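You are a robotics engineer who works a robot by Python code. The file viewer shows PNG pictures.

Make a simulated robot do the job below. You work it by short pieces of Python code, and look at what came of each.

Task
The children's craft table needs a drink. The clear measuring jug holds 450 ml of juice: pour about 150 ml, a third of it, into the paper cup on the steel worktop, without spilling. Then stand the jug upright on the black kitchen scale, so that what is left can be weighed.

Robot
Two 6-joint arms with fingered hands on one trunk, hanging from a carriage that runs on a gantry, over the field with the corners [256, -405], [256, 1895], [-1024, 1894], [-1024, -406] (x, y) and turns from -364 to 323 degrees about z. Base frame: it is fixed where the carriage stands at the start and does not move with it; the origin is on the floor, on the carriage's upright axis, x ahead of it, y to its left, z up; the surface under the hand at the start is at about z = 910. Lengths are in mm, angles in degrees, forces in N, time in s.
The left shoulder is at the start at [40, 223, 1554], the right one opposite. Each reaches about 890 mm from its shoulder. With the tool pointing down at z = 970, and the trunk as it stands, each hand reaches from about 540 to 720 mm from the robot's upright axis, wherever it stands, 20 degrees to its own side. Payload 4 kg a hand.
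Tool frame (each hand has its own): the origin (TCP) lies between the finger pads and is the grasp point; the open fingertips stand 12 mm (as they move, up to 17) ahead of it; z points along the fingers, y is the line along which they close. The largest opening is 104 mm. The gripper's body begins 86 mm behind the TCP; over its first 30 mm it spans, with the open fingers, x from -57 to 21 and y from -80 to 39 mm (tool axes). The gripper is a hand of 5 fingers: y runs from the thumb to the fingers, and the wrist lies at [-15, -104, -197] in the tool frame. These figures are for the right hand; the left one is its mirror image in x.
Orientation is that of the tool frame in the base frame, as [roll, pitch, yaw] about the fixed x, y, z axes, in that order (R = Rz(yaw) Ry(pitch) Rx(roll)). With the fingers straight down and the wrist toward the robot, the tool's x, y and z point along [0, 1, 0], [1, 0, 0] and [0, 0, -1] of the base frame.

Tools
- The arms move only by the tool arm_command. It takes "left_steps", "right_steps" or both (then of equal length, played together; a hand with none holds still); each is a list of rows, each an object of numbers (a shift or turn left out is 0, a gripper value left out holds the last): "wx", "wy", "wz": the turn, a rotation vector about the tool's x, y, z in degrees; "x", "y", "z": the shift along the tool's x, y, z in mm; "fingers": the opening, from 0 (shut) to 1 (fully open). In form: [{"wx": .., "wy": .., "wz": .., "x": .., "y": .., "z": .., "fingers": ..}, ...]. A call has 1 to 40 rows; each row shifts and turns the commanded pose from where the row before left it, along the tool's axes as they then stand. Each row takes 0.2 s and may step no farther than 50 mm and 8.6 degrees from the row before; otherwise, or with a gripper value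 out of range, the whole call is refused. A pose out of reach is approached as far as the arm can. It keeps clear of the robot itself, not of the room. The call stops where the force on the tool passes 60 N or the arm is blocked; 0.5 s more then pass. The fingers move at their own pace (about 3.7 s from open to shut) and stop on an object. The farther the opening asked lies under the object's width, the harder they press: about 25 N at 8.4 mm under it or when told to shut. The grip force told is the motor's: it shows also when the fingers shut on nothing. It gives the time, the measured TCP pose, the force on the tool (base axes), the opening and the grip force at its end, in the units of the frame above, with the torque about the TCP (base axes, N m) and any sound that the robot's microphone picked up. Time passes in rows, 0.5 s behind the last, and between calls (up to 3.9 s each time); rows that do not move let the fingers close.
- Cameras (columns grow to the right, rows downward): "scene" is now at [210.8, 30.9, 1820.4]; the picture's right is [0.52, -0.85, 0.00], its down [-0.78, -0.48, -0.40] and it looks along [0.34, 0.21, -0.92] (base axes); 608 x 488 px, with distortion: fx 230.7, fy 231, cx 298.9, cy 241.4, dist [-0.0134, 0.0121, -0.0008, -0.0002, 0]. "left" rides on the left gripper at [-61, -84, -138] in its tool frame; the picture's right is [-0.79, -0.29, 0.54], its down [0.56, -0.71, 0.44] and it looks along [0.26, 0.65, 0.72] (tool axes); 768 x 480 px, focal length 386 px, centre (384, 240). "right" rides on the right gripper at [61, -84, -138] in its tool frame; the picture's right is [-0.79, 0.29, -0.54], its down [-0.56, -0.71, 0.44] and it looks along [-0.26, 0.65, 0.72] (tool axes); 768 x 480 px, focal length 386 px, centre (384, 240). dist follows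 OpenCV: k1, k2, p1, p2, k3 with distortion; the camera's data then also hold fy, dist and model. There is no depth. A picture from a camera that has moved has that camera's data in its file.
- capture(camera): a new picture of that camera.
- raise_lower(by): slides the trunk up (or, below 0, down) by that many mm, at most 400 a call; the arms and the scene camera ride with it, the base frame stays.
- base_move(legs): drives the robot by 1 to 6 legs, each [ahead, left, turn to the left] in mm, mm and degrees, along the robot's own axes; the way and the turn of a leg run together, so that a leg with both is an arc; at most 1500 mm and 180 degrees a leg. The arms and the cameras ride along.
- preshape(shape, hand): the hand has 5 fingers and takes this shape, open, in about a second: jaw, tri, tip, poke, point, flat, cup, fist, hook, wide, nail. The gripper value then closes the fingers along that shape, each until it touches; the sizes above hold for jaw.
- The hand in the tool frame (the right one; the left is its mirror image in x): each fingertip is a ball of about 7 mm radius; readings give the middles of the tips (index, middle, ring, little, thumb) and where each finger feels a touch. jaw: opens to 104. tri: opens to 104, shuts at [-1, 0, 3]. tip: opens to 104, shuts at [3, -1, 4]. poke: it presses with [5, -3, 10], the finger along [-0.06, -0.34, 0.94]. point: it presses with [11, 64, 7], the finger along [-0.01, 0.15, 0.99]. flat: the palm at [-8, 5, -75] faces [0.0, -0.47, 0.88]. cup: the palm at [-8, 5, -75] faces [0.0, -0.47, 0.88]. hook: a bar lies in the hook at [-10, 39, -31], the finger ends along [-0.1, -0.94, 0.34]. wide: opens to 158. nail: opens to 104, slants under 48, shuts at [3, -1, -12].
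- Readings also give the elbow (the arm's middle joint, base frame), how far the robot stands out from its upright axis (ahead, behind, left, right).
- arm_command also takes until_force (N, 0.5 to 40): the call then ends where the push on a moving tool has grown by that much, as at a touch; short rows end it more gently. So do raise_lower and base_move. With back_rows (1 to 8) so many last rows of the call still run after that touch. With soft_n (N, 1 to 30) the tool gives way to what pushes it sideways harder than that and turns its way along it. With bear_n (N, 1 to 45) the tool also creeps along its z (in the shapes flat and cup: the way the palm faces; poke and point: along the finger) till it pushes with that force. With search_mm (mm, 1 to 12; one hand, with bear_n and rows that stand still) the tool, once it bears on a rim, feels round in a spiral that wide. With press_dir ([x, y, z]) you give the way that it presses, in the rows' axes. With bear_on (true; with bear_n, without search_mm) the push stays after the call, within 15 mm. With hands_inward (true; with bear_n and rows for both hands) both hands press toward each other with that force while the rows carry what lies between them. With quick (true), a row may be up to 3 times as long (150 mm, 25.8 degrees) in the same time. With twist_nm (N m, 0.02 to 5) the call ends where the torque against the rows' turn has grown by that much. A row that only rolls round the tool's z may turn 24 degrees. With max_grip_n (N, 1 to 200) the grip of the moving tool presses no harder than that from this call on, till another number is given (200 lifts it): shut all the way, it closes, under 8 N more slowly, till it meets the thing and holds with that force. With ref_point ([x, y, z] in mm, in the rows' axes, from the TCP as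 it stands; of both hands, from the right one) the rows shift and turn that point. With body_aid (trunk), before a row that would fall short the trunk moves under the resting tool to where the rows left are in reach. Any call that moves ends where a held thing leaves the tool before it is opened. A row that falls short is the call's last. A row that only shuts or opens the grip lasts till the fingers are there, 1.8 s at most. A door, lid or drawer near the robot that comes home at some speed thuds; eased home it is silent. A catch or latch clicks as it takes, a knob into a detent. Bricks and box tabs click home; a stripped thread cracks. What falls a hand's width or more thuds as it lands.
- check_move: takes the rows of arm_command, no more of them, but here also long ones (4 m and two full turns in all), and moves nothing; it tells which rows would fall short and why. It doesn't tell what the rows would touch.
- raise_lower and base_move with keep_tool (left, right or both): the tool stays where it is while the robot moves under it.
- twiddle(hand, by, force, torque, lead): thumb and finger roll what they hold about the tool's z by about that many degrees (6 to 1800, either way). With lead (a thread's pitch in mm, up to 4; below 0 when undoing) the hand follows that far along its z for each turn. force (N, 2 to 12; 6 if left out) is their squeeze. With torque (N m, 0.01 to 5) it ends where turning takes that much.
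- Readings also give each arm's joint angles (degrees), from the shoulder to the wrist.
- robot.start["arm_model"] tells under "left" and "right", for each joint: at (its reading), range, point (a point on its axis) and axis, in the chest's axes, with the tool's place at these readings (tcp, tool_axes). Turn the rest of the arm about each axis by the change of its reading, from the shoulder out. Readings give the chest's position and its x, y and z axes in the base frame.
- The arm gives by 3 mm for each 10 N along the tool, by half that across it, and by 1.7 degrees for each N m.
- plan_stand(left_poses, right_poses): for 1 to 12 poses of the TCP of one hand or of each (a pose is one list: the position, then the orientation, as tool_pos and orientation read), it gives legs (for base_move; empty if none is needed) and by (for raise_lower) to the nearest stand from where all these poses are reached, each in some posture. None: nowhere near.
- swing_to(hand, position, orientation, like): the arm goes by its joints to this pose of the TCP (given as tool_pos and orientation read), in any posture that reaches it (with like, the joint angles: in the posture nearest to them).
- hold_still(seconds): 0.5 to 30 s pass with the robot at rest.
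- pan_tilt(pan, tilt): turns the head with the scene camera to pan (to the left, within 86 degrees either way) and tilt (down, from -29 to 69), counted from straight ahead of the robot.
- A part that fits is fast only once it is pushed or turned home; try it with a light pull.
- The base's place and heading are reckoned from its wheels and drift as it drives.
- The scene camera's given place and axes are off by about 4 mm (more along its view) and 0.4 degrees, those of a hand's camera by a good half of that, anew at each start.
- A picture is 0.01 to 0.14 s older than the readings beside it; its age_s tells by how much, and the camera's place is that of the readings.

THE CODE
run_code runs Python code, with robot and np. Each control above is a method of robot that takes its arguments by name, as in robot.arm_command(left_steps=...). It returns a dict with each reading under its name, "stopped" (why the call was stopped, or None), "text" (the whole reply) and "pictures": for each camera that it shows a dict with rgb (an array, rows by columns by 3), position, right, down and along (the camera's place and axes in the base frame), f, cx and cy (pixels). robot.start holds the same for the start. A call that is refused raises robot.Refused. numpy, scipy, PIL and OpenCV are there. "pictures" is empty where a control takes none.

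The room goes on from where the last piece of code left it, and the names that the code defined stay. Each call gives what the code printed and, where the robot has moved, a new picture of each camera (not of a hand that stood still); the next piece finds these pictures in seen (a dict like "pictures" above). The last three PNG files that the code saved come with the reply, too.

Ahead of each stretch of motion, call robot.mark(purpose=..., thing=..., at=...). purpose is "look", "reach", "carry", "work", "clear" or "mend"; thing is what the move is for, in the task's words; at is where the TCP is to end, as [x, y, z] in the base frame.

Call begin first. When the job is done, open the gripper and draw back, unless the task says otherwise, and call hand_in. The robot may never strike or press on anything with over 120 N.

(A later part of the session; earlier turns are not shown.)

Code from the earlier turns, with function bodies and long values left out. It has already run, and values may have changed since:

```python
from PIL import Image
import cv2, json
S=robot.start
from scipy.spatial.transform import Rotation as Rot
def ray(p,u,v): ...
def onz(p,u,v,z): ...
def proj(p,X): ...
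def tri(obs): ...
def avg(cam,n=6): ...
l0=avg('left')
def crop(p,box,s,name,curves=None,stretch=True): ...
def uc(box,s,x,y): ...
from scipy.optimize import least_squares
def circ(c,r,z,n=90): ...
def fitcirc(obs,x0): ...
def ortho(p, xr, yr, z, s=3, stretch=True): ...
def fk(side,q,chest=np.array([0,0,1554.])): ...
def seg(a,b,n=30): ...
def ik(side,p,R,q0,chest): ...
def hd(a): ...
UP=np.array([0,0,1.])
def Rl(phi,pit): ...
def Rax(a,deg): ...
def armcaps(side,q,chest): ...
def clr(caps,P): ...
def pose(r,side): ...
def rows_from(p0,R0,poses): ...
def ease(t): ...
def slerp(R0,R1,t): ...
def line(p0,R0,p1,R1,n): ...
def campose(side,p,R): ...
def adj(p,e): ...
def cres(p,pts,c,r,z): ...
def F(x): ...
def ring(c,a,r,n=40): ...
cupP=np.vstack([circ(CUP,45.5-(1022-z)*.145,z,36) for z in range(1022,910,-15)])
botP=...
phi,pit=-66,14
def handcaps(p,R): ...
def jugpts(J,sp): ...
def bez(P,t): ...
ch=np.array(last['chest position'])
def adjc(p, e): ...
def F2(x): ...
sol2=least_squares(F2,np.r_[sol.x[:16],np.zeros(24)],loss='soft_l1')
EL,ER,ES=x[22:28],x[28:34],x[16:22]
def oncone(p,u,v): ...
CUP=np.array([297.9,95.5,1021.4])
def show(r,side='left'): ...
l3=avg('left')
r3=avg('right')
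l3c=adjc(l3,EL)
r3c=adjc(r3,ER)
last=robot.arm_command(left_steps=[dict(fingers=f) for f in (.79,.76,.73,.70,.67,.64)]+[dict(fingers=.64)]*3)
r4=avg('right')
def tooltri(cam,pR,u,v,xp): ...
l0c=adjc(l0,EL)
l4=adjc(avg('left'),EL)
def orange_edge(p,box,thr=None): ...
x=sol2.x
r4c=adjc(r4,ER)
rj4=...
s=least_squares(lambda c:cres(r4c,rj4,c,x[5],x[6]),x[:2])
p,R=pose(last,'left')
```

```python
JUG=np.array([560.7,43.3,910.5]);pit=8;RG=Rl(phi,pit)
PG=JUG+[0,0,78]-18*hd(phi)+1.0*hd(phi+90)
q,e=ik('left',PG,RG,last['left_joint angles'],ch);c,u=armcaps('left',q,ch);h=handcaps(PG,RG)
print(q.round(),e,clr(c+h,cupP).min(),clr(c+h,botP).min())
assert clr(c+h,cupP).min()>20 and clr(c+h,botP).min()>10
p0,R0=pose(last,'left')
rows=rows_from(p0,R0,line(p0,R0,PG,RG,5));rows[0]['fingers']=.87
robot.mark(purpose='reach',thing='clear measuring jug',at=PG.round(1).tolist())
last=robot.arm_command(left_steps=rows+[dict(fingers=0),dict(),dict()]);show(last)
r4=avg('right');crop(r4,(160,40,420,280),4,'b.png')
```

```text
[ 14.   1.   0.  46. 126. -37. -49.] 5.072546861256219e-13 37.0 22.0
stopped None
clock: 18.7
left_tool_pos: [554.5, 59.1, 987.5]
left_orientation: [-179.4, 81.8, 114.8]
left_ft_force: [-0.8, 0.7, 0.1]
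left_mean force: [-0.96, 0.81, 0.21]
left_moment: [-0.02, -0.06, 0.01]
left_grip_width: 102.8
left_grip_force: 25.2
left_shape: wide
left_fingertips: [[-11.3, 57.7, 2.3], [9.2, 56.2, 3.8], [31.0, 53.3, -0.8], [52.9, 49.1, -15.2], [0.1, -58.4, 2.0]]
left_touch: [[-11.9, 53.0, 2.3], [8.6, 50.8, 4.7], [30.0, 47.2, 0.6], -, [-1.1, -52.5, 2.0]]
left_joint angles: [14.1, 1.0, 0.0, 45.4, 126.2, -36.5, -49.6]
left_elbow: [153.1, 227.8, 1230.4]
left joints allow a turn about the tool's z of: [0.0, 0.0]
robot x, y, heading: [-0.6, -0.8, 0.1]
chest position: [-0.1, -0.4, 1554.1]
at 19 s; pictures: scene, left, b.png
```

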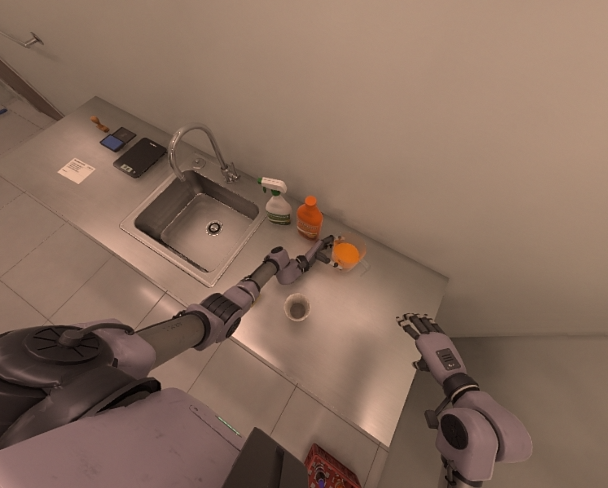

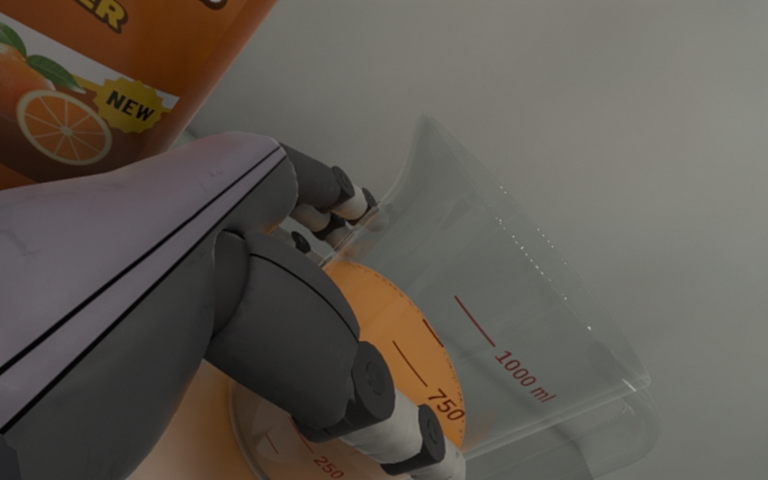

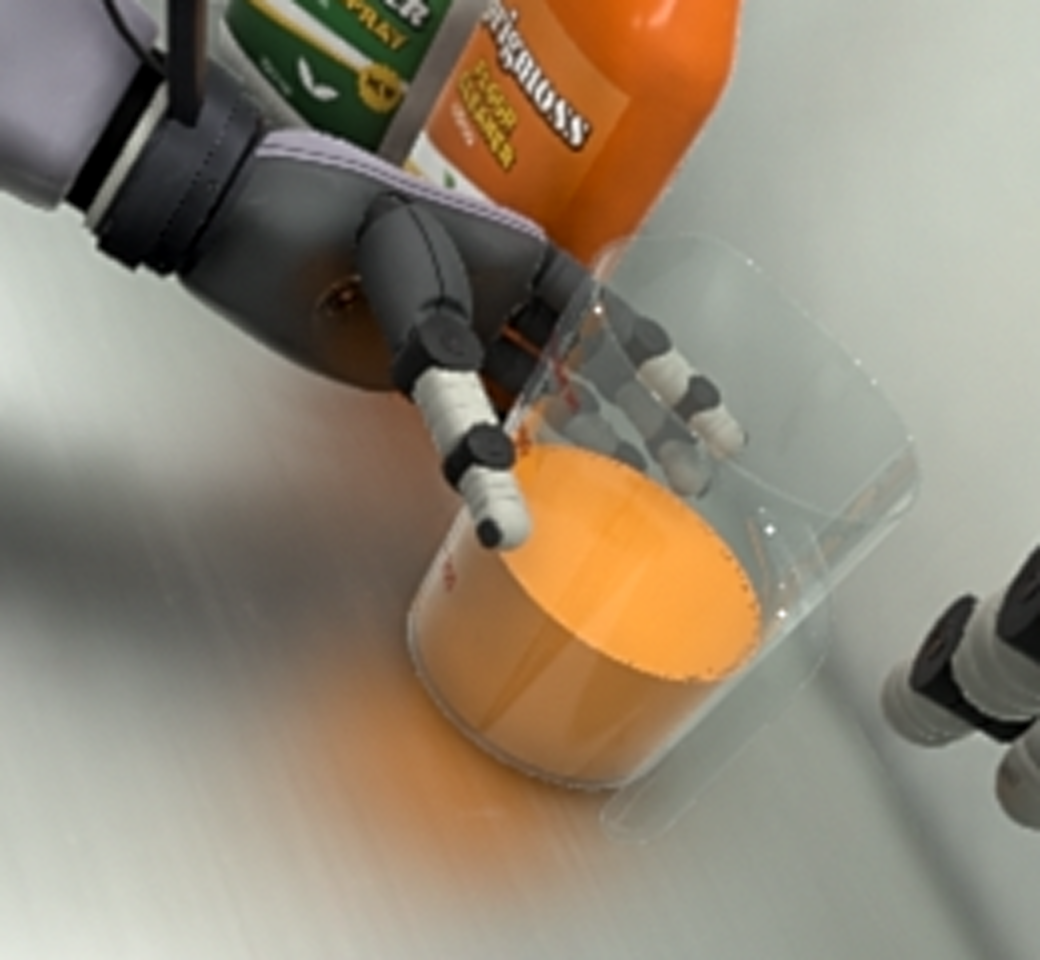

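```python
l5=avg('left');st5=last
p0,R0=pose(last,'left')
robot.mark(purpose='carry',thing='clear measuring jug, to the paper cup',at=[255,-5,1090])
last=robot.arm_command(left_steps=rows_from(p0,R0,line(p0,R0,p0+14*UP,R0,5)));show(last)
l6=avg('left')
last=robot.hold_still(seconds=4);show(last);print(last['right_mean force'] if 'right_mean force' in last else None)
l7=avg('left');st7=last
def track(a,b,pts,w=22):
    A=cv2.cvtColor(a['rgb'],cv2.COLOR_RGB2GRAY);B=cv2.cvtColor(b['rgb'],cv2.COLOR_RGB2GRAY)
    q,st,err=cv2.calcOpticalFlowPyrLK(A,B,np.float32(pts).reshape(-1,1,2),None,winSize=(w,w),maxLevel=2)
    return (q[:,0]-pts).round(2)
pts=np.array([(515,370),(445,405),(428,118),(456,297),(330,468)],float)
print(track(l5,l6,pts).tolist(),track(l6,l7,pts).tolist())
r7=avg('right');crop(r7,(160,40,420,280),4,'b.png')
```

```text
stopped None
clock: 20.9
left_tool_pos: [553.6, 59.2, 1001.3]
left_orientation: [-179.4, 81.8, 114.7]
left_ft_force: [-0.6, -0.4, -5.8]
left_moment: [0.14, 0.07, 0.02]
left_grip_width: 98.8
left_grip_force: 25.1
left_shape: wide
left_fingertips: [[-10.9, 56.8, 2.7], [10.0, 55.2, 4.3], [31.8, 52.0, -0.2], [52.9, 49.1, -15.2], [0.0, -58.5, 2.2]]
left_touch: [[-10.5, 51.7, 3.3], [10.6, 50.6, 4.9], [29.5, 48.0, 0.1], -, [-1.0, -54.2, 2.2]]
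left_joint angles: [10.6, 0.4, 0.0, 54.8, 118.7, -33.0, -41.3]
left_elbow: [134.6, 224.5, 1223.8]
left joints allow a turn about the tool's z of: [0.0, 0.0]
robot x, y, heading: [-0.6, -0.8, 0.1]
chest position: [-0.3, -0.5, 1554.1]
stopped None
clock: 24.9
left_tool_pos: [554.0, 59.5, 1001.2]
left_orientation: [-179.4, 81.8, 114.7]
left_ft_force: [-0.4, 0.4, -6.2]
left_mean force: [-0.08, 0.0, -6.19]
left_moment: [0.14, 0.05, 0.01]
left_grip_width: 103.5
left_grip_force: 24.4
left_shape: wide
left_fingertips: [[-10.9, 56.8, 2.7], [10.0, 55.2, 4.3], [30.5, 51.9, 0.4], [52.9, 49.1, -15.2], [0.0, -58.5, 2.2]]
left_touch: [[-10.8, 52.5, 2.0], [9.9, 50.9, 5.5], [30.2, 48.4, 1.5], -, [-0.6, -54.1, 1.4]]
left_joint angles: [10.7, 0.4, 0.0, 54.6, 118.8, -33.0, -41.4]
left_elbow: [133.6, 225.1, 1219.0]
robot x, y, heading: [-0.6, -0.8, 0.1]
chest position: [-0.3, -0.5, 1554.1]
[0.11, -0.03, -0.13]
[[5.74, 2.25], [3.3, 1.47], [8.83, 5.83], [8.79, 1.16], [-3.53, 1.8]] [[1.22, -0.88], [1.09, -0.55], [1.12, 0.65], [1.31, -0.91], [0.5, 0.21]]
at 25 s; pictures: scene, left, b.png
```

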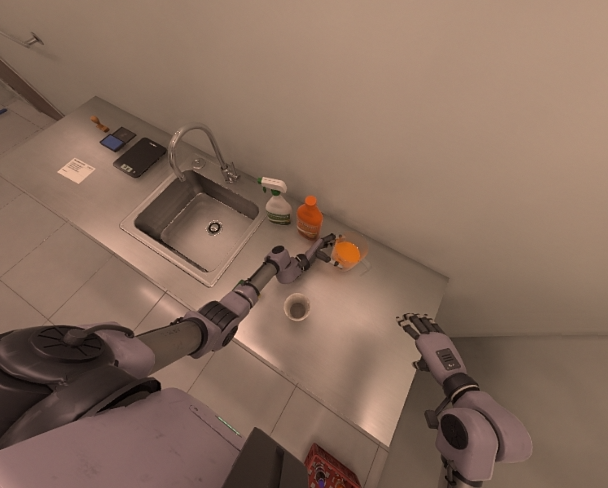

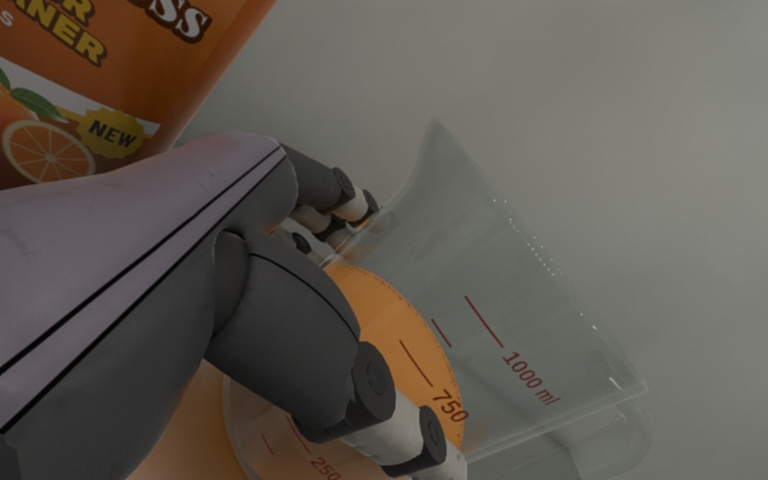

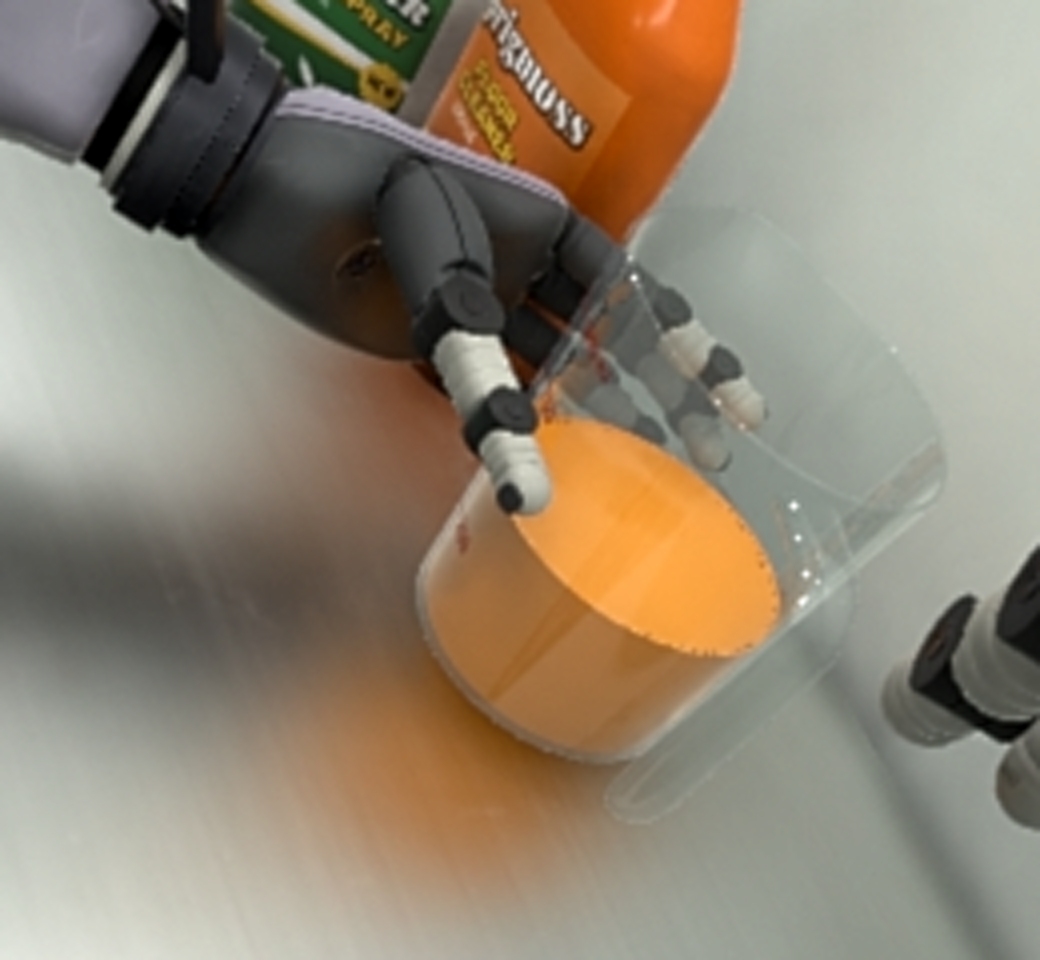

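```python
prev=l7
pts=np.array([(522,370),(450,405),(437,122),(466,297),(503,346),(326,469)],float)
for i in range(2):
    last=robot.hold_still(seconds=3);l8=avg('left')
    print(last['clock'],last['left_mean force'],last['right_mean force'],last['left_grip_force'],last['left_fingertips'],track(prev,l8,pts).tolist());prev=l8
st8=last
crop(l8,(200,100,680,480),3,'a.png');crop(l5,(200,100,680,480),3,'b.png')
```

```text
27.9 [0.16, 0.01, -6.1] [0.01, -0.08, 0.15] 24.8 [[-10.9, 56.8, 2.7], [10.0, 55.2, 4.3], [29.7, 52.0, 1.8], [52.9, 49.1, -15.2], [-0.3, -59.1, 2.5]] [[1.32, -1.75], [1.16, -1.44], [1.36, 0.77], [1.74, -1.68], [1.56, -1.82], [0.27, -0.61]]
30.9 [-0.03, 0.11, -6.23] [-0.02, 0.0, 0.09] 25.3 [[-10.6, 56.9, 2.0], [10.0, 55.2, 4.3], [29.7, 52.0, 1.8], [52.9, 49.1, -15.2], [-0.3, -59.1, 2.5]] [[-0.05, -0.38], [-0.14, -0.5], [1.15, 1.53], [0.38, -0.44], [0.15, -0.4], [-0.68, -0.48]]
at 31 s; pictures: scene, left, a.png, b.png
```

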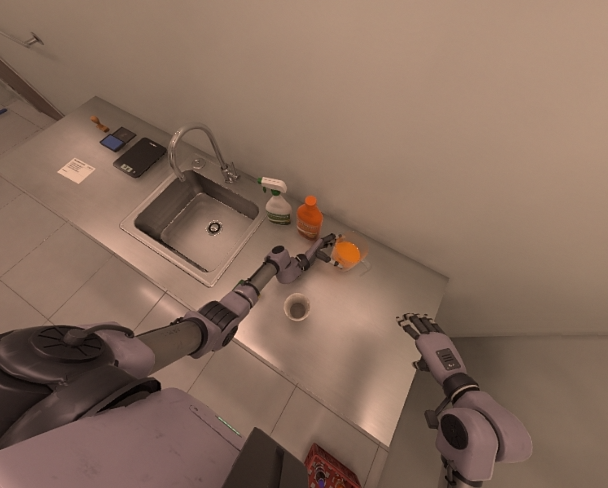

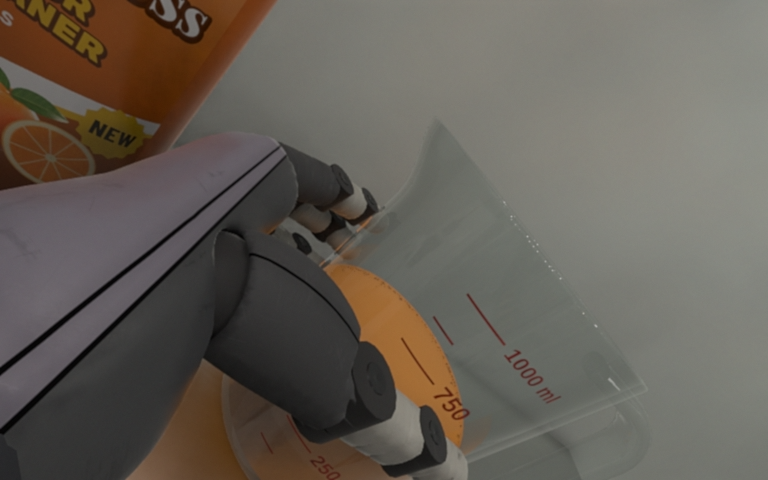

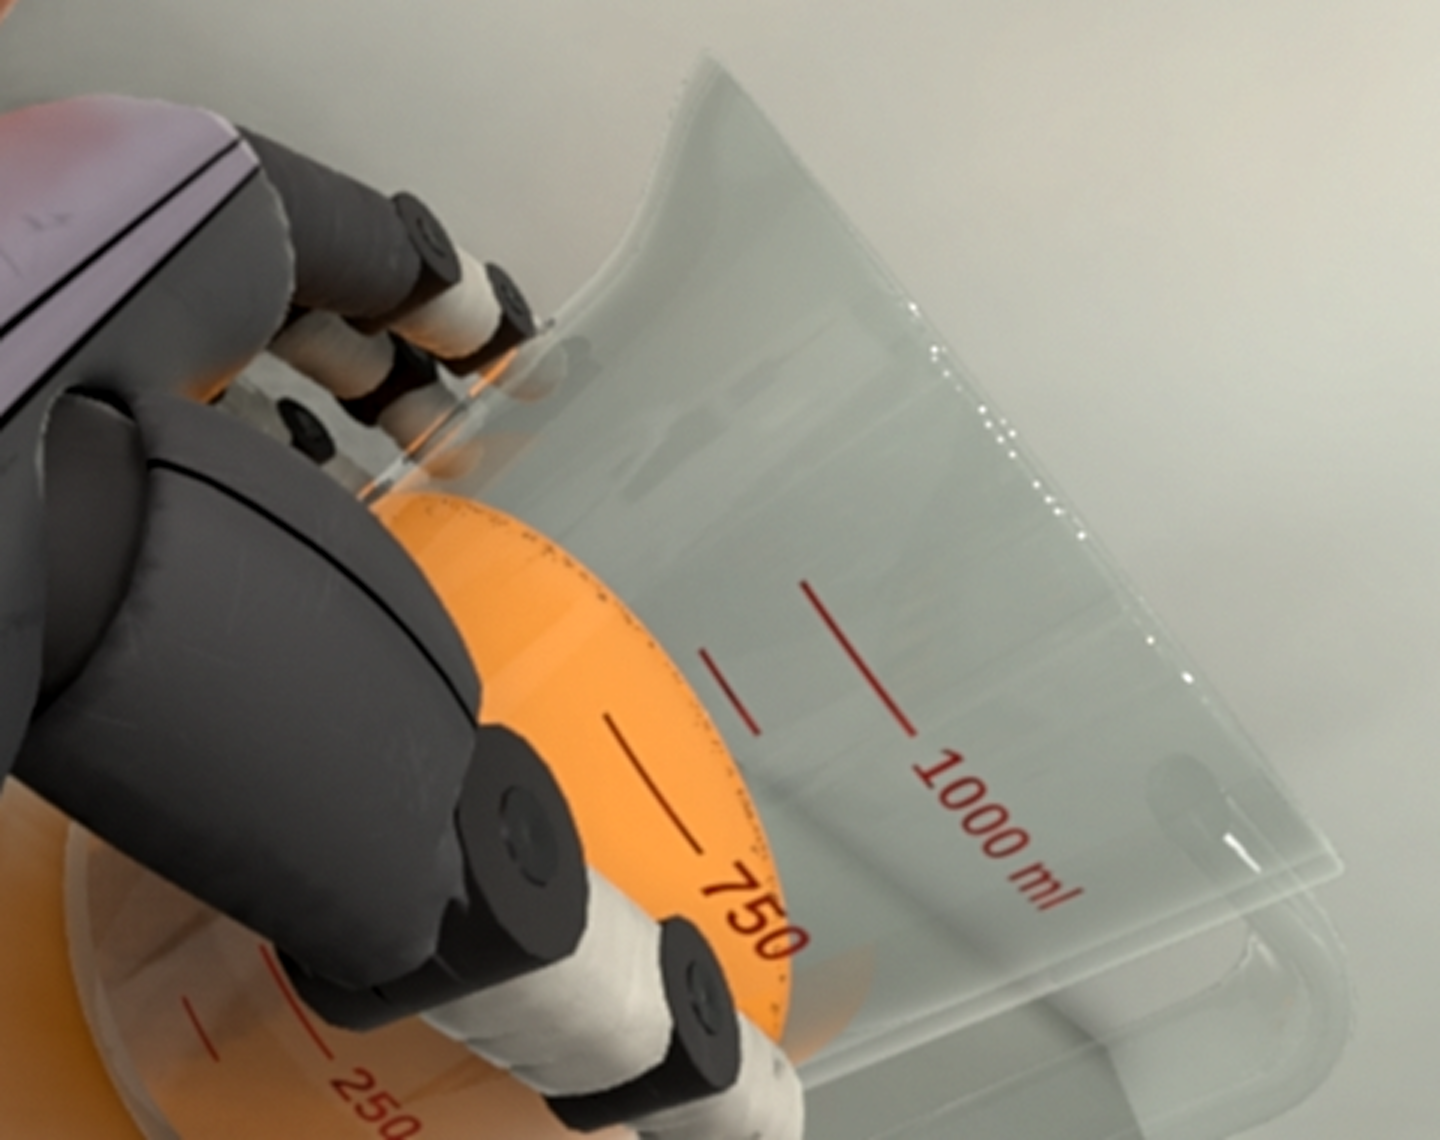

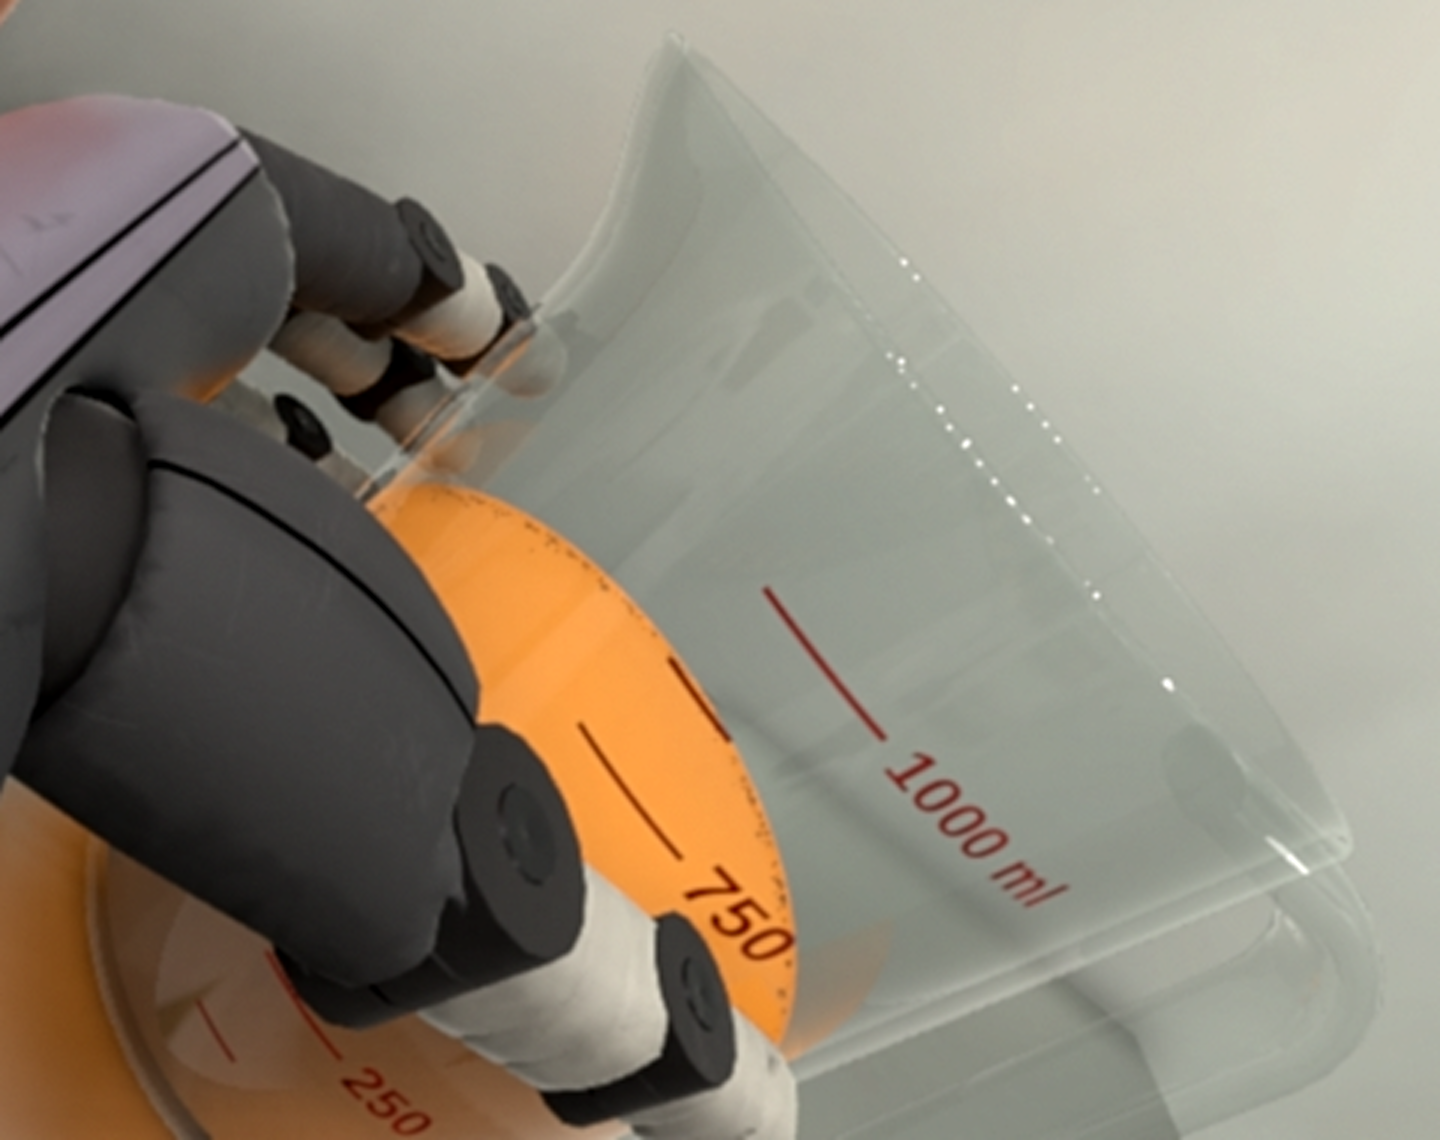

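```python
x=sol2.x;HJ=x[4]-x[12]
def rout(h): return x[2]+(x[3]+1-x[2])*h/HJ
def cp(az,h): return rout(h)*hd(az)+h*UP
F3=np.array([cp(69.3,121.5),cp(87.1,121.5),cp(69.3,108.7),cp(69.3,95.5),cp(87.0,95.5),[69,0,144.3]])
b5=(200,100)
o5=[uc(b5,3,*q) for q in [(765,588),(885,740),(670,659),(580,723),(682,858),(675,38)]]
o8=[uc(b5,3,*q) for q in [(802,581),(916,735),(701,649),(606,713),(702,854),(707,55)]]
e5=[uc(b5,3,*q) for q in [(341,1059),(197,998),(235,1061),(1068,885),(730,742)]]
e8=[uc(b5,3,*q) for q in [(332,1058),(184,997),(218,1061),(1082,888),(759,736)]]
c5=adjc(l5,EL);c8=adjc(l8,EL)
s=least_squares(lambda v:(proj(c5,F3@Rax(UP,v[3]).T+v[:3])-o5).ravel(),[561,42,911,70]);print(s.x,s.fun.round(1))
J5,R5=s.x[:3],Rax(UP,s.x[3])
def hit(cam,J,R,u,v):
    o=(cam['position']-J)@R;d=ray(cam,u,v)@R
    for t in np.arange(30,400,.05):
        X=o+d*t
        if np.hypot(X[0],X[1])<rout(X[2]): return X
FA=np.vstack([F3,[hit(c5,J5,R5,*q) for q in e5]]);print(FA.round(1))
def pnp(cam,P,o,J,R):
    s=least_squares(lambda v:(proj(cam,P@(Rot.from_rotvec(v[3:]).as_matrix()@R).T+v[:3])-o).ravel(),np.r_[J,0,0,0],loss='soft_l1',f_scale=.7,x_scale=[1,1,1,.01,.01,.01])
    return s.x[:3],Rot.from_rotvec(s.x[3:]).as_matrix()@R,s.fun
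for nm,c,o,st in [('5',c5,o5+e5,st5),('8',c8,o8+e8,st8)]:
    J,R,e=pnp(c,FA,np.array(o),J5,R5);p,Rt=pose(st,'left')
    print(nm,J.round(1),'axis',R[:,2].round(3),'tilt',np.degrees(np.arccos(R[2,2])).round(1),'spout',np.degrees(np.arctan2(R[1,0],R[0,0])).round(1),'mid in tool',((J+77*R[:,2]-p)@Rt).round(1),e.std().round(2))
O8=np.array(o8+e8)
for nm,im in [('7',l7),('6',l6)]:
    o=O8+track(l8,im,O8,15);J,R,e=pnp(adjc(im,EL),FA,o,J5,R5)
    print(nm,J.round(1),'axis',R[:,2].round(3),'tilt',np.degrees(np.arccos(R[2,2])).round(1),'spout',np.degrees(np.arctan2(R[1,0],R[0,0])).round(1),'mid in tool',((J+77*R[:,2]-p)@Rt).round(1),e.std().round(2))
```

```text
[562.09415062  40.05647163 910.62531864  71.88416018] [-0.1 -0.3  0.5 -0.3 -0.2 -0.5 -0.1  0.2  0.2  0.4 -0.5  0.5]
[[ 20.5  54.1 121.5]
 [  2.9  57.8 121.5]
 [ 20.1  53.3 108.7]
 [ 19.8  52.4  95.5]
 [  2.9  56.   95.5]
 [ 69.    0.  144.3]
 [  3.1  51.9  37.8]
 [ 18.8  47.4  22.1]
 [  9.8  50.   22.2]
 [-21.6  53.8 123.8]
 [ 10.5  56.  108.6]]
5 [562.2  40.1 910.7] axis [-0.001 -0.     1.   ] tilt 0.1 spout 71.9 mid in tool [-3.1 -0.9 20.2] 0.24
8 [557.6  44.1 923.4] axis [ 0.038 -0.065  0.997] tilt 4.3 spout 71.2 mid in tool [-2.2 -2.4 21.2] 0.31
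7 [558.2  43.6 923.9] axis [ 0.026 -0.051  0.998] tilt 3.3 spout 72.0 mid in tool [-2.6 -2.4 20.4] 0.39
6 [558.1  43.3 924. ] axis [ 0.021 -0.047  0.999] tilt 2.9 spout 72.2 mid in tool [-2.7 -2.9 20.3] 0.4
at 31 s; pictures: none, as the robot has not moved
```

```python
p,R=pose(st8,'left')
print(tooltri(c8,(p,R),281,143,-22),tooltri(c8,(p,R),343,179,-21))
s8=adj(avg('scene'),ES)
# scene picture rectified onto the tool's y-z plane
def toolortho(cam,p,R,xp,s=4):
    ys=np.arange(110,-130,-1/s);zs=np.arange(90,-200,-1/s);Z,Y=np.meshgrid(zs,ys,indexing='ij')
    uv=proj(cam,np.stack([np.full(Z.size,xp),Y.ravel(),Z.ravel()],1)@R.T+p).astype(np.float32)
    a=np.ascontiguousarray(cv2.remap(cam['rgb'],uv[:,0].reshape(Z.shape),uv[:,1].reshape(Z.shape),cv2.INTER_CUBIC))
    for z in range(-180,90,20):
        for y in range(-120,110,20): cv2.circle(a,(int((110-y)*s),int((90-z)*s)),1,(0,255,255),-1)
        cv2.putText(a,str(z),(0,int((90-z)*s)+4),0,0.4,(0,255,255))
    for y in range(-120,110,20): cv2.putText(a,str(y),(int((110-y)*s)-8,10),0,0.4,(0,255,255))
    return a
Image.fromarray(toolortho(s8,p,R,-12,3)).save('a.png')
g=np.mgrid[-70:70:1.5,-60:60:1.5,0.5:144.3:1.0].reshape(3,-1).T+[.3,.75,0]
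rad=np.hypot(g[:,0],g[:,1]);az=np.degrees(np.arctan2(g[:,1],g[:,0]));rin=52.2+.058*(g[:,2]-63)
cone=g[(rad<rin)&(g[:,2]>6)];spv=g[(rad<rin+10.5*np.clip((g[:,2]-112)/32,0,1)**1.3*np.exp(-(az/20)**2))&(g[:,2]>6)];dv=2.25e-3
print([round((cone[:,2]<h).sum()*dv) for h in (22.1,37.8,63,68,95.5,121.5)])
for th in range(50,70,2):
    n=np.array([-np.sin(np.radians(th)),0,np.cos(np.radians(th))])
    print(th,round((cone@n<np.array([57,0,144.3])@n).sum()*dv),round((cone@n<np.array([67.5,0,144.3])@n).sum()*dv),round((spv@n<np.array([67.5,0,144.3])@n).sum()*dv))
```

```text
[-22.   27.  -77.8] [-21.   44.6 -38.7]
[123, 250, 458, 501, 742, 987]
50 593 484 486
52 552 437 438
54 508 390 391
56 463 345 346
58 419 302 303
60 376 261 261
62 334 222 222
64 294 186 186
66 256 152 152
68 219 121 121
at 31 s; pictures: a.png
```

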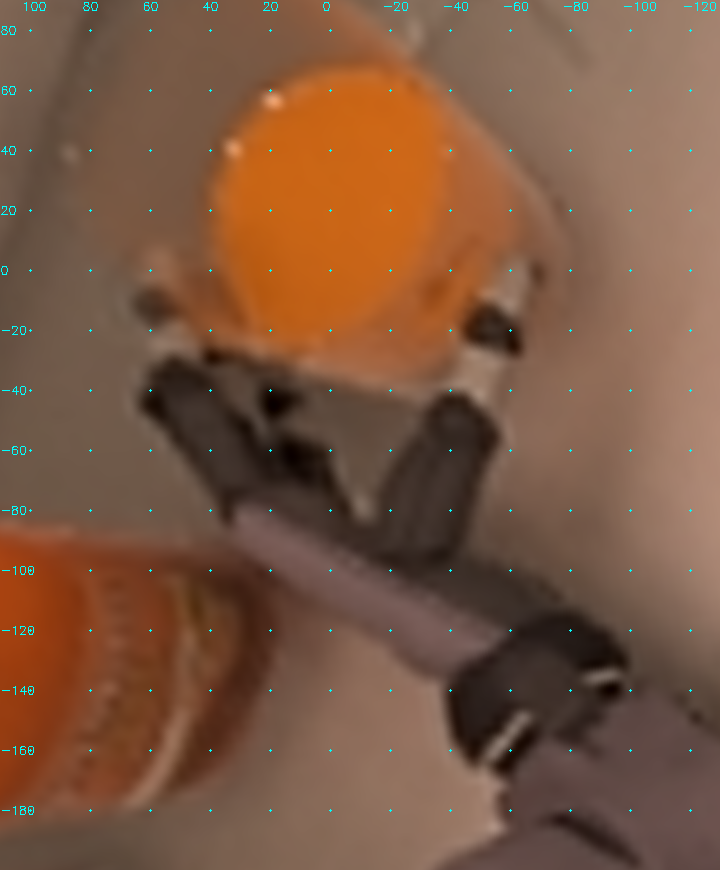

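```python
def handcaps2(p,R):
    c=[]
    for x_,dz in [(-11,0),(10,2),(31,-2),(53,-12)]:
        c+=[((x_,24,-78),(x_,24,-79),14),((x_,24,-78),(x_,49,-40+dz),11),((x_,49,-40+dz),(x_,57,3+dz),9)]
    for x_ in [-7,18,44]: c+=[((x_,20,-84),(x_*.6+6,-40,-118),17)]
    c+=[((15,-60,-135),(15,-75,-152),33),((0,-25,-90),(0,-43,-53),18),((0,-43,-53),(0,-59,2),12),((-61,-84,-138),(-62,-86,-145),30)]
    return [(p+R@np.array(a,float),p+R@np.array(b,float),r) for a,b,r in c]
cupP=np.vstack([circ(CUP,45.4-(1021.4-z)*.143,z,72) for z in np.arange(1021.4,910,-8)])
J8,R8,e=pnp(c8,FA,O8,J5,R5);p8,Rt8=pose(st8,'left')
JT,RT=(J8-p8)@Rt8,Rt8.T@R8
LIP=np.array([68.5,0,144.3]);jugL=jugpts(np.zeros(3),0)
def tool_for(L,RJ):
    Rt=RJ@RT.T;J=L-RJ@LIP;return J-Rt@JT,Rt
def RJ(head,th): return Rax(UP,head)@Rax([0,1,0],th)
def mind(A,B): 
    from scipy.spatial import cKDTree
    return round(cKDTree(A).query(B)[0].min())
def audit(poses,every=1):
    q=last['left_joint angles'];ch=np.array(last['chest position'])
    for i,(p,R) in enumerate(poses):
        q,e=ik('left',p,R,q,ch);c,u=armcaps('left',q,ch);h=handcaps2(p,R);jp=jugL@(R@RT).T+p+R@JT
        if i%every==0 or i==len(poses)-1: print(p.round(),q.round(),round(e,1),'tilt',np.degrees(np.arccos((R@RT)[2,2])).round(),'cup',clr(c,cupP).min(),clr(h,cupP).min(),mind(jp,cupP),'bot',clr(c+h,botP).min())
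HEAD=62
audit([tool_for(CUP-b*hd(HEAD)+h*UP,RJ(HEAD,th)) for th,b,h in [(42,26,70),(48,23,58),(51,22,55),(55,22,51),(58,22,47),(64,22,42)]])
L0=J8+R8@LIP;L1=CUP-26*hd(HEAD)+70*UP;n=26
poses=[]
for t in np.arange(1,n+1)/n:
    s=ease(t);L=bez([L0,L0+[-20,0,190],L1+[70,-25,140],L1],s)
    RR=slerp(R8,RJ(HEAD,0),ease(min(1,t/.7)))@Rax([0,1,0],42*ease(np.clip((t-.4)/.6,0,1)))
    poses.append(tool_for(L,RR))
audit(poses,2)
p0,R0=pose(last,'left');rows=rows_from(p0,R0,poses+[tool_for(CUP-22*hd(HEAD)+h*UP,RJ(HEAD,th)) for th,h in [(50,56),(58,47),(66,42)]]);print(robot.check_move(left_steps=rows)['text'])
```

```text
[ 235.    5. 1075.] [-36.  -5.   0.  93. 125. -52. -11.] 0.0 tilt 42.0 cup 61.0 11.0 47 bot 323.0
[ 236.    6. 1072.] [-35.  -5.   0.  90. 127. -54.  -8.] 0.0 tilt 48.0 cup 62.0 5.0 42 bot 323.0
[ 236.    7. 1073.] [-35.  -5.   0.  89. 128. -54.  -6.] 0.0 tilt 51.0 cup 62.0 5.0 41 bot 323.0
[ 236.    7. 1075.] [-35.  -6.   0.  89. 129. -55.  -3.] 0.0 tilt 55.0 cup 64.0 6.0 42 bot 324.0
[ 237.    7. 1076.] [-35.  -6.   0.  88. 129. -55.  -1.] 0.0 tilt 58.0 cup 66.0 7.0 40 bot 325.0
[ 237.    8. 1080.] [-36.  -6.   0.  88. 130. -56.   4.] 0.0 tilt 64.0 cup 68.0 10.0 40 bot 326.0
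[ 554.   59. 1004.] [ 10.   0.   0.  56. 118. -33. -40.] 0.0 tilt 4.0 cup 38.0 67.0 169 bot 34.0
[ 551.   59. 1021.] [  7.  -0.   0.  65. 109. -31. -31.] 0.0 tilt 4.0 cup 39.0 66.0 166 bot 35.0
[ 542.   58. 1050.] [  3.  -2.   0.  76.  96. -30. -17.] 0.0 tilt 4.0 cup 44.0 67.0 158 bot 39.0
[ 526.   55. 1083.] [ -2.  -3.   0.  87.  84. -31.  -4.] 0.0 tilt 3.0 cup 55.0 72.0 143 bot 50.0
[ 499.   51. 1112.] [ -7.  -5.   0.  97.  77. -34.   3.] 0.0 tilt 2.0 cup 66.0 78.0 120 bot 69.0
[ 462.   44. 1131.] [-13.  -7.   0. 105.  74. -37.   6.] 0.0 tilt 1.0 cup 75.0 82.0 94 bot 99.0
[ 418.   34. 1139.] [-20.  -8.   0. 111.  77. -39.   5.] 0.0 tilt 3.0 cup 76.0 76.0 69 bot 142.0
[ 371.   22. 1138.] [-27.  -9.   0. 114.  84. -41.   3.] 0.0 tilt 9.0 cup 70.0 50.0 51 bot 192.0
[ 326.   12. 1129.] [-32.  -8.   0. 112.  94. -43.  -2.] 0.0 tilt 16.0 cup 53.0 29.0 41 bot 234.0
[ 288.    6. 1114.] [-36.  -7.   0. 108. 105. -44.  -6.] 0.0 tilt 24.0 cup 39.0 7.0 48 bot 269.0
[ 261.    3. 1098.] [-37.  -6.   0. 102. 114. -47.  -9.] 0.0 tilt 32.0 cup 43.0 1.0 53 bot 296.0
[ 244.    3. 1084.] [-37.  -6.   0.  97. 121. -50. -11.] 0.0 tilt 38.0 cup 53.0 10.0 51 bot 313.0
[ 236.    5. 1076.] [-37.  -5.   0.  93. 124. -52. -11.] 0.0 tilt 42.0 cup 60.0 11.0 47 bot 321.0
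[ 235.    5. 1075.] [-36.  -5.   0.  93. 125. -52. -11.] 0.0 tilt 42.0 cup 61.0 11.0 47 bot 323.0
every row is in reach
left fingertips at the last pose, as now bent (base frame): [[288.0, 11.0, 1054.0], [278.0, -6.0, 1047.0], [265.0, -20.0, 1037.0], [246.0, -27.0, 1018.0], [193.0, 14.0, 1121.0]]
at 31 s; pictures: scene
```

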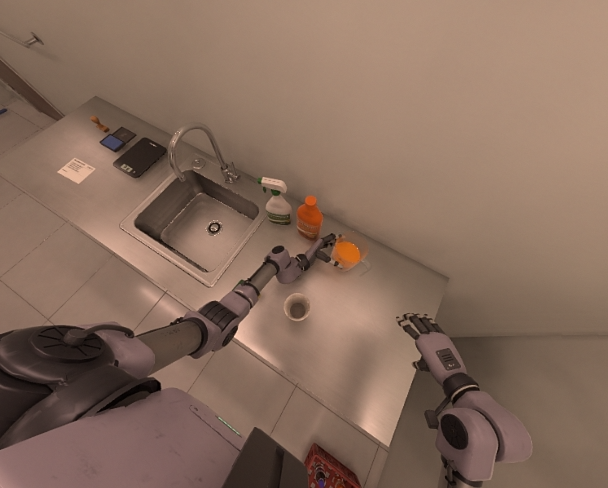

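```python
L1=CUP-27*hd(HEAD)+82*UP;n=28
poses=[]
for t in np.arange(1,n+1)/n:
    s=ease(t);L=bez([L0,L0+[-25,0,175],L1+[10,-28,140],L1],s)
    RR=slerp(R8,RJ(HEAD,0),ease(min(1,t/.7)))@Rax([0,1,0],40*ease(np.clip((t-.3)/.7,0,1)))
    poses.append(tool_for(L,RR))
audit(poses,2)
assert min(clr(handcaps2(*P),cupP).min() for P in poses)>=17
p0,R0=pose(last,'left');rows=rows_from(p0,R0,poses)
assert 'every row' in robot.check_move(left_steps=rows)['text']
robot.mark(purpose='carry',thing='clear measuring jug, to the paper cup',at=poses[-1][0].round(1).tolist())
last=robot.arm_command(left_steps=rows+[{}]*8);show(last)
l9=avg('left');st9=last;s9=avg('scene');r9=avg('right')
crop(l9,(200,100,680,480),3,'a.png');crop(s9,(240,270,370,400),7,'b.png');crop(r9,(0,0,240,200),4,'c.png')
```

```text
[ 554.   59. 1003.] [ 10.   0.   0.  56. 118. -33. -40.] 0.0 tilt 4.0 cup 38.0 67.0 169 bot 34.0
[ 551.   59. 1017.] [  8.  -0.   0.  63. 111. -31. -32.] 0.0 tilt 4.0 cup 38.0 65.0 166 bot 35.0
[ 542.   58. 1042.] [  3.  -1.   0.  73.  99. -30. -20.] 0.0 tilt 4.0 cup 40.0 64.0 158 bot 40.0
[ 525.   56. 1071.] [ -2.  -3.   0.  84.  88. -31.  -9.] 0.0 tilt 3.0 cup 47.0 64.0 142 bot 49.0
[ 498.   52. 1099.] [ -7.  -4.   0.  95.  80. -33.  -0.] 0.0 tilt 2.0 cup 56.0 67.0 118 bot 69.0
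[ 461.   44. 1123.] [-14.  -6.   0. 104.  76. -36.   5.] 0.0 tilt 2.0 cup 65.0 72.0 90 bot 102.0
[ 415.   33. 1139.] [-21.  -8.   0. 111.  77. -39.   6.] 0.0 tilt 5.0 cup 74.0 72.0 68 bot 147.0
[ 367.   22. 1147.] [-28. -10.   0. 116.  82. -41.   5.] 0.0 tilt 10.0 cup 78.0 55.0 58 bot 197.0
[ 322.   12. 1146.] [-34. -10.   0. 117.  90. -43.   2.] 0.0 tilt 16.0 cup 70.0 46.0 54 bot 240.0
[ 285.    5. 1137.] [-39.  -9.   0. 115.  99. -45.  -2.] 0.0 tilt 22.0 cup 63.0 30.0 57 bot 273.0
[ 259.    2. 1123.] [-40.  -8.   0. 110. 107. -46.  -6.] 0.0 tilt 28.0 cup 62.0 15.0 66 bot 298.0
[2.440e+02 1.000e+00 1.107e+03] [-40.  -7.   0. 105. 115. -48.  -9.] 0.0 tilt 34.0 cup 62.0 18.0 66 bot 313.0
[ 237.    3. 1094.] [-39.  -6.   0. 100. 120. -50. -10.] 0.0 tilt 37.0 cup 62.0 19.0 60 bot 320.0
[ 235.    4. 1085.] [-38.  -5.   0.  97. 122. -51. -11.] 0.0 tilt 40.0 cup 62.0 16.0 54 bot 322.0
[ 235.    4. 1084.] [-38.  -5.   0.  96. 122. -51. -11.] 0.0 tilt 40.0 cup 62.0 15.0 53 bot 322.0
Traceback (most recent call last):
  File "code28", line 9, in <module>
    assert min(clr(handcaps2(*P),cupP).min() for P in poses)>=17
           ^^^^^^^^^^^^^^^^^^^^^^^^^^^^^^^^^^^^^^^^^^^^^^^^^^^^^
AssertionError
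at 31 s; pictures: none, as the robot has not moved
```

```python
np.set_printoptions(suppress=True)
L1=CUP-30*hd(HEAD)+87*UP;n=28
poses=[]
for t in np.arange(1,n+1)/n:
    s=ease(t);L=bez([L0,L0+[-25,0,175],L1+[10,-28,140],L1],s)
    RR=slerp(R8,RJ(HEAD,0),ease(min(1,t/.7)))@Rax([0,1,0],40*ease(np.clip((t-.3)/.7,0,1)))
    poses.append(tool_for(L,RR))
assert min(clr(handcaps2(*P),cupP).min() for P in poses)>=17
p0,R0=pose(last,'left');rows=rows_from(p0,R0,poses)
assert 'every row' in robot.check_move(left_steps=rows)['text']
robot.mark(purpose='carry',thing='clear measuring jug, to the paper cup',at=poses[-1][0].round(1).tolist())
last=robot.arm_command(left_steps=rows+[{}]*8);show(last)
l9=avg('left');st9=last;s9=avg('scene');r9=avg('right')
crop(l9,(200,100,680,480),3,'a.png');crop(s9,(240,270,370,400),7,'b.png');crop(r9,(0,0,240,200),4,'c.png')
```

```text
Traceback (most recent call last):
  File "code29", line 11, in <module>
    assert 'every row' in robot.check_move(left_steps=rows)['text']
           ^^^^^^^^^^^^^^^^^^^^^^^^^^^^^^^^^^^^^^^^^^^^^^^^^^^^^^^^
AssertionError
at 31 s; pictures: scene
```

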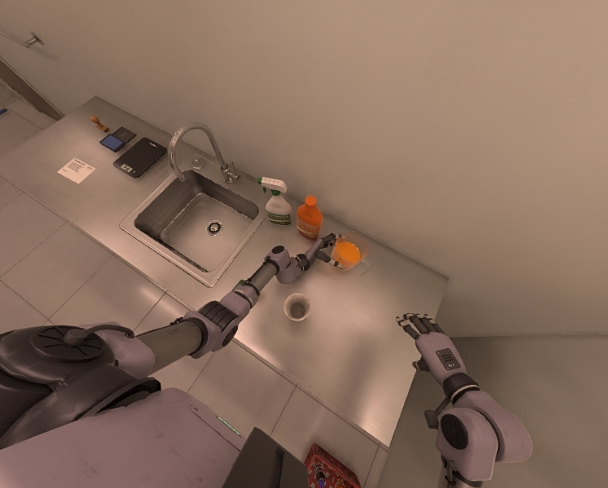

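```python
print(robot.check_move(left_steps=rows)['text'])
def carry_path(HEAD,c2):
    L1=CUP-30*hd(HEAD)+87*UP;n=28;poses=[]
    for t in np.arange(1,n+1)/n:
        s=ease(t);L=bez([L0,L0+[-25,0,175],L1+c2,L1],s)
        RR=slerp(R8,RJ(HEAD,0),ease(t))@Rax([0,1,0],40*ease(np.clip((t-.3)/.7,0,1)))
        poses.append(tool_for(L,RR))
    return poses
for H,c2 in [(55,[10,-15,140]),(48,[5,-10,140]),(40,[0,-5,140])]:
    poses=carry_path(H,np.array(c2))
    ext=[tool_for(CUP-22*hd(H)+h*UP,RJ(H,th)) for th,h in [(50,60),(58,50),(66,45),(50,62),(35,110),(15,160),(0,200)]]
    print(H,min(clr(handcaps2(*P),cupP).min() for P in poses),min(clr(handcaps2(*P),botP).min() for P in poses),robot.check_move(left_steps=rows_from(p0,R0,poses+ext))['text'])
audit(poses+ext,3)
```

```text
left hand would fall short: row 16, 17, 18 (row 16: the arm would meet the robot's body; short by 14.0 mm and 2.0 degrees; another posture of the arm reaches the last pose; with body_aid the robot looks for a place from which the rows are in reach)
left fingertips at the last pose, as now bent (base frame): [[289.0, 13.0, 1074.0], [281.0, 0.0, 1059.0], [271.0, -8.0, 1043.0], [256.0, -7.0, 1019.0], [182.0, -6.0, 1116.0]]
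55 16.0 34.0 every row is in reach
left fingertips at the last pose, as now bent (base frame): [[302.0, 48.0, 1164.0], [301.0, 47.0, 1143.0], [297.0, 51.0, 1124.0], [292.0, 68.0, 1102.0], [188.0, 33.0, 1154.0]]
48 15.0 34.0 every row is in reach
left fingertips at the last pose, as now bent (base frame): [[296.0, 48.0, 1164.0], [295.0, 48.0, 1143.0], [292.0, 52.0, 1123.0], [289.0, 69.0, 1101.0], [181.0, 47.0, 1153.0]]
40 15.0 34.0 every row is in reach
left fingertips at the last pose, as now bent (base frame): [[290.0, 49.0, 1164.0], [288.0, 49.0, 1143.0], [286.0, 53.0, 1124.0], [285.0, 71.0, 1102.0], [175.0, 64.0, 1154.0]]
[ 554.   60. 1003.] [ 10.   0.   0.  56. 118. -33. -40.] 0.0 tilt 4.0 cup 38.0 67.0 168 bot 34.0
[ 546.   60. 1029.] [  6.  -0.   0.  68. 104. -31. -26.] 0.0 tilt 4.0 cup 42.0 66.0 161 bot 36.0
[ 522.   60. 1071.] [ -1.  -2.   0.  85.  87. -33.  -7.] 0.0 tilt 4.0 cup 57.0 70.0 138 bot 47.0
[ 473.   57. 1112.] [-10.  -2.   0. 100.  78. -39.   4.] 0.0 tilt 3.0 cup 80.0 80.0 92 bot 81.0
[ 402.   49. 1141.] [-20.  -2.   0. 112.  80. -44.  10.] 0.0 tilt 5.0 cup 83.0 80.0 54 bot 146.0
[ 323.   39. 1151.] [-30.   0.   0. 118.  89. -48.   9.] 0.0 tilt 13.0 cup 81.0 54.0 49 bot 224.0
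[ 259.   33. 1141.] [-36.   3.   0. 116. 100. -52.   6.] 0.0 tilt 22.0 cup 73.0 35.0 47 bot 280.0
[ 220.   31. 1120.] [-38.   4.   0. 110. 108. -58.   5.] 0.0 tilt 31.0 cup 70.0 15.0 65 bot 315.0
[ 206.   32. 1099.] [-36.   5.   0. 102. 112. -62.   5.] 0.0 tilt 37.0 cup 67.0 23.0 64 bot 330.0
[ 203.   33. 1089.] [-34.   5.   0.  99. 113. -64.   6.] 0.0 tilt 40.0 cup 65.0 20.0 59 bot 333.0
[ 209.   38. 1086.] [-33.   4.   0.  92. 119. -67.  24.] 0.0 tilt 66.0 cup 70.0 13.0 44 bot 343.0
[ 221.   48. 1129.] [-37.  10.   0. 115. 106. -57.  -3.] 0.0 tilt 15.0 cup 83.0 30.0 41 bot 305.0
[ 234.   58. 1153.] [-38.  13.   0. 123. 100. -53.  -7.] 0.0 tilt 0.0 cup 111.0 71.0 56 bot 283.0
at 31 s; pictures: scene
```

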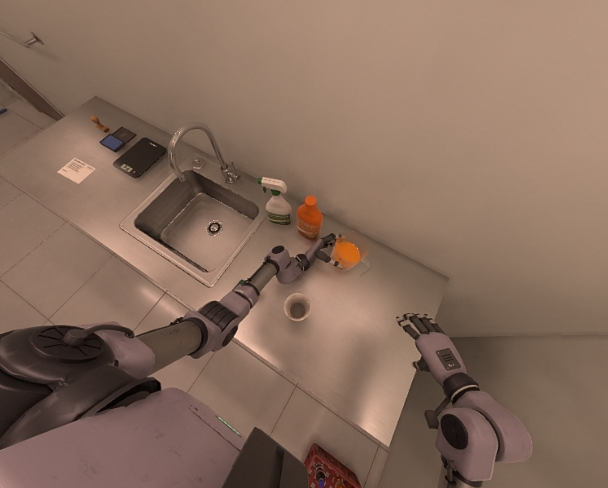

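```python
HEAD=50;poses=carry_path(HEAD,np.array([0,-18,145]))
print(min(clr(handcaps2(*P),cupP).min() for P in poses))
assert min(clr(handcaps2(*P),cupP).min() for P in poses)>=15
p0,R0=pose(last,'left');rows=rows_from(p0,R0,poses)
assert 'every row' in robot.check_move(left_steps=rows)['text']
robot.mark(purpose='carry',thing='clear measuring jug, to the paper cup',at=poses[-1][0].round(1).tolist())
last=robot.arm_command(left_steps=rows+[{}]*10);show(last)
l9=avg('left');st9=last;s9=avg('scene');r9=avg('right')
crop(l9,(200,100,680,480),3,'a.png');crop(s9,(240,270,370,400),7,'b.png');crop(r9,(0,0,240,200),4,'c.png')
```

```text
18.0
stopped None
clock: 39.0
left_tool_pos: [217.4, 18.1, 1088.4]
left_orientation: [-45.4, 53.2, -133.7]
left_ft_force: [-0.2, -0.1, -5.8]
left_mean force: [0.09, -0.12, -6.19]
left_moment: [0.22, -0.06, -0.02]
left_grip_width: 98.8
left_grip_force: 24.8
left_shape: wide
left_fingertips: [[-10.6, 56.9, 2.0], [10.8, 55.7, 5.4], [30.8, 53.8, 1.4], [52.9, 49.1, -15.2], [0.3, -57.7, 2.7]]
left_touch: [[-11.1, 52.3, 3.1], [10.0, 50.6, 4.7], [29.8, 49.2, 2.7], -, [-1.3, -53.4, 2.2]]
left_joint angles: [-36.5, 0.0, 0.0, 98.6, 116.1, -57.9, -0.5]
left_elbow: [-140.6, 222.4, 1258.3]
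left joints allow a turn about the tool's z of: [80.0, -120.0]
robot x, y, heading: [-0.6, -0.8, 0.1]
chest position: [-0.1, -0.5, 1554.1]
at 39 s; pictures: scene, left, a.png, b.png, c.png
```

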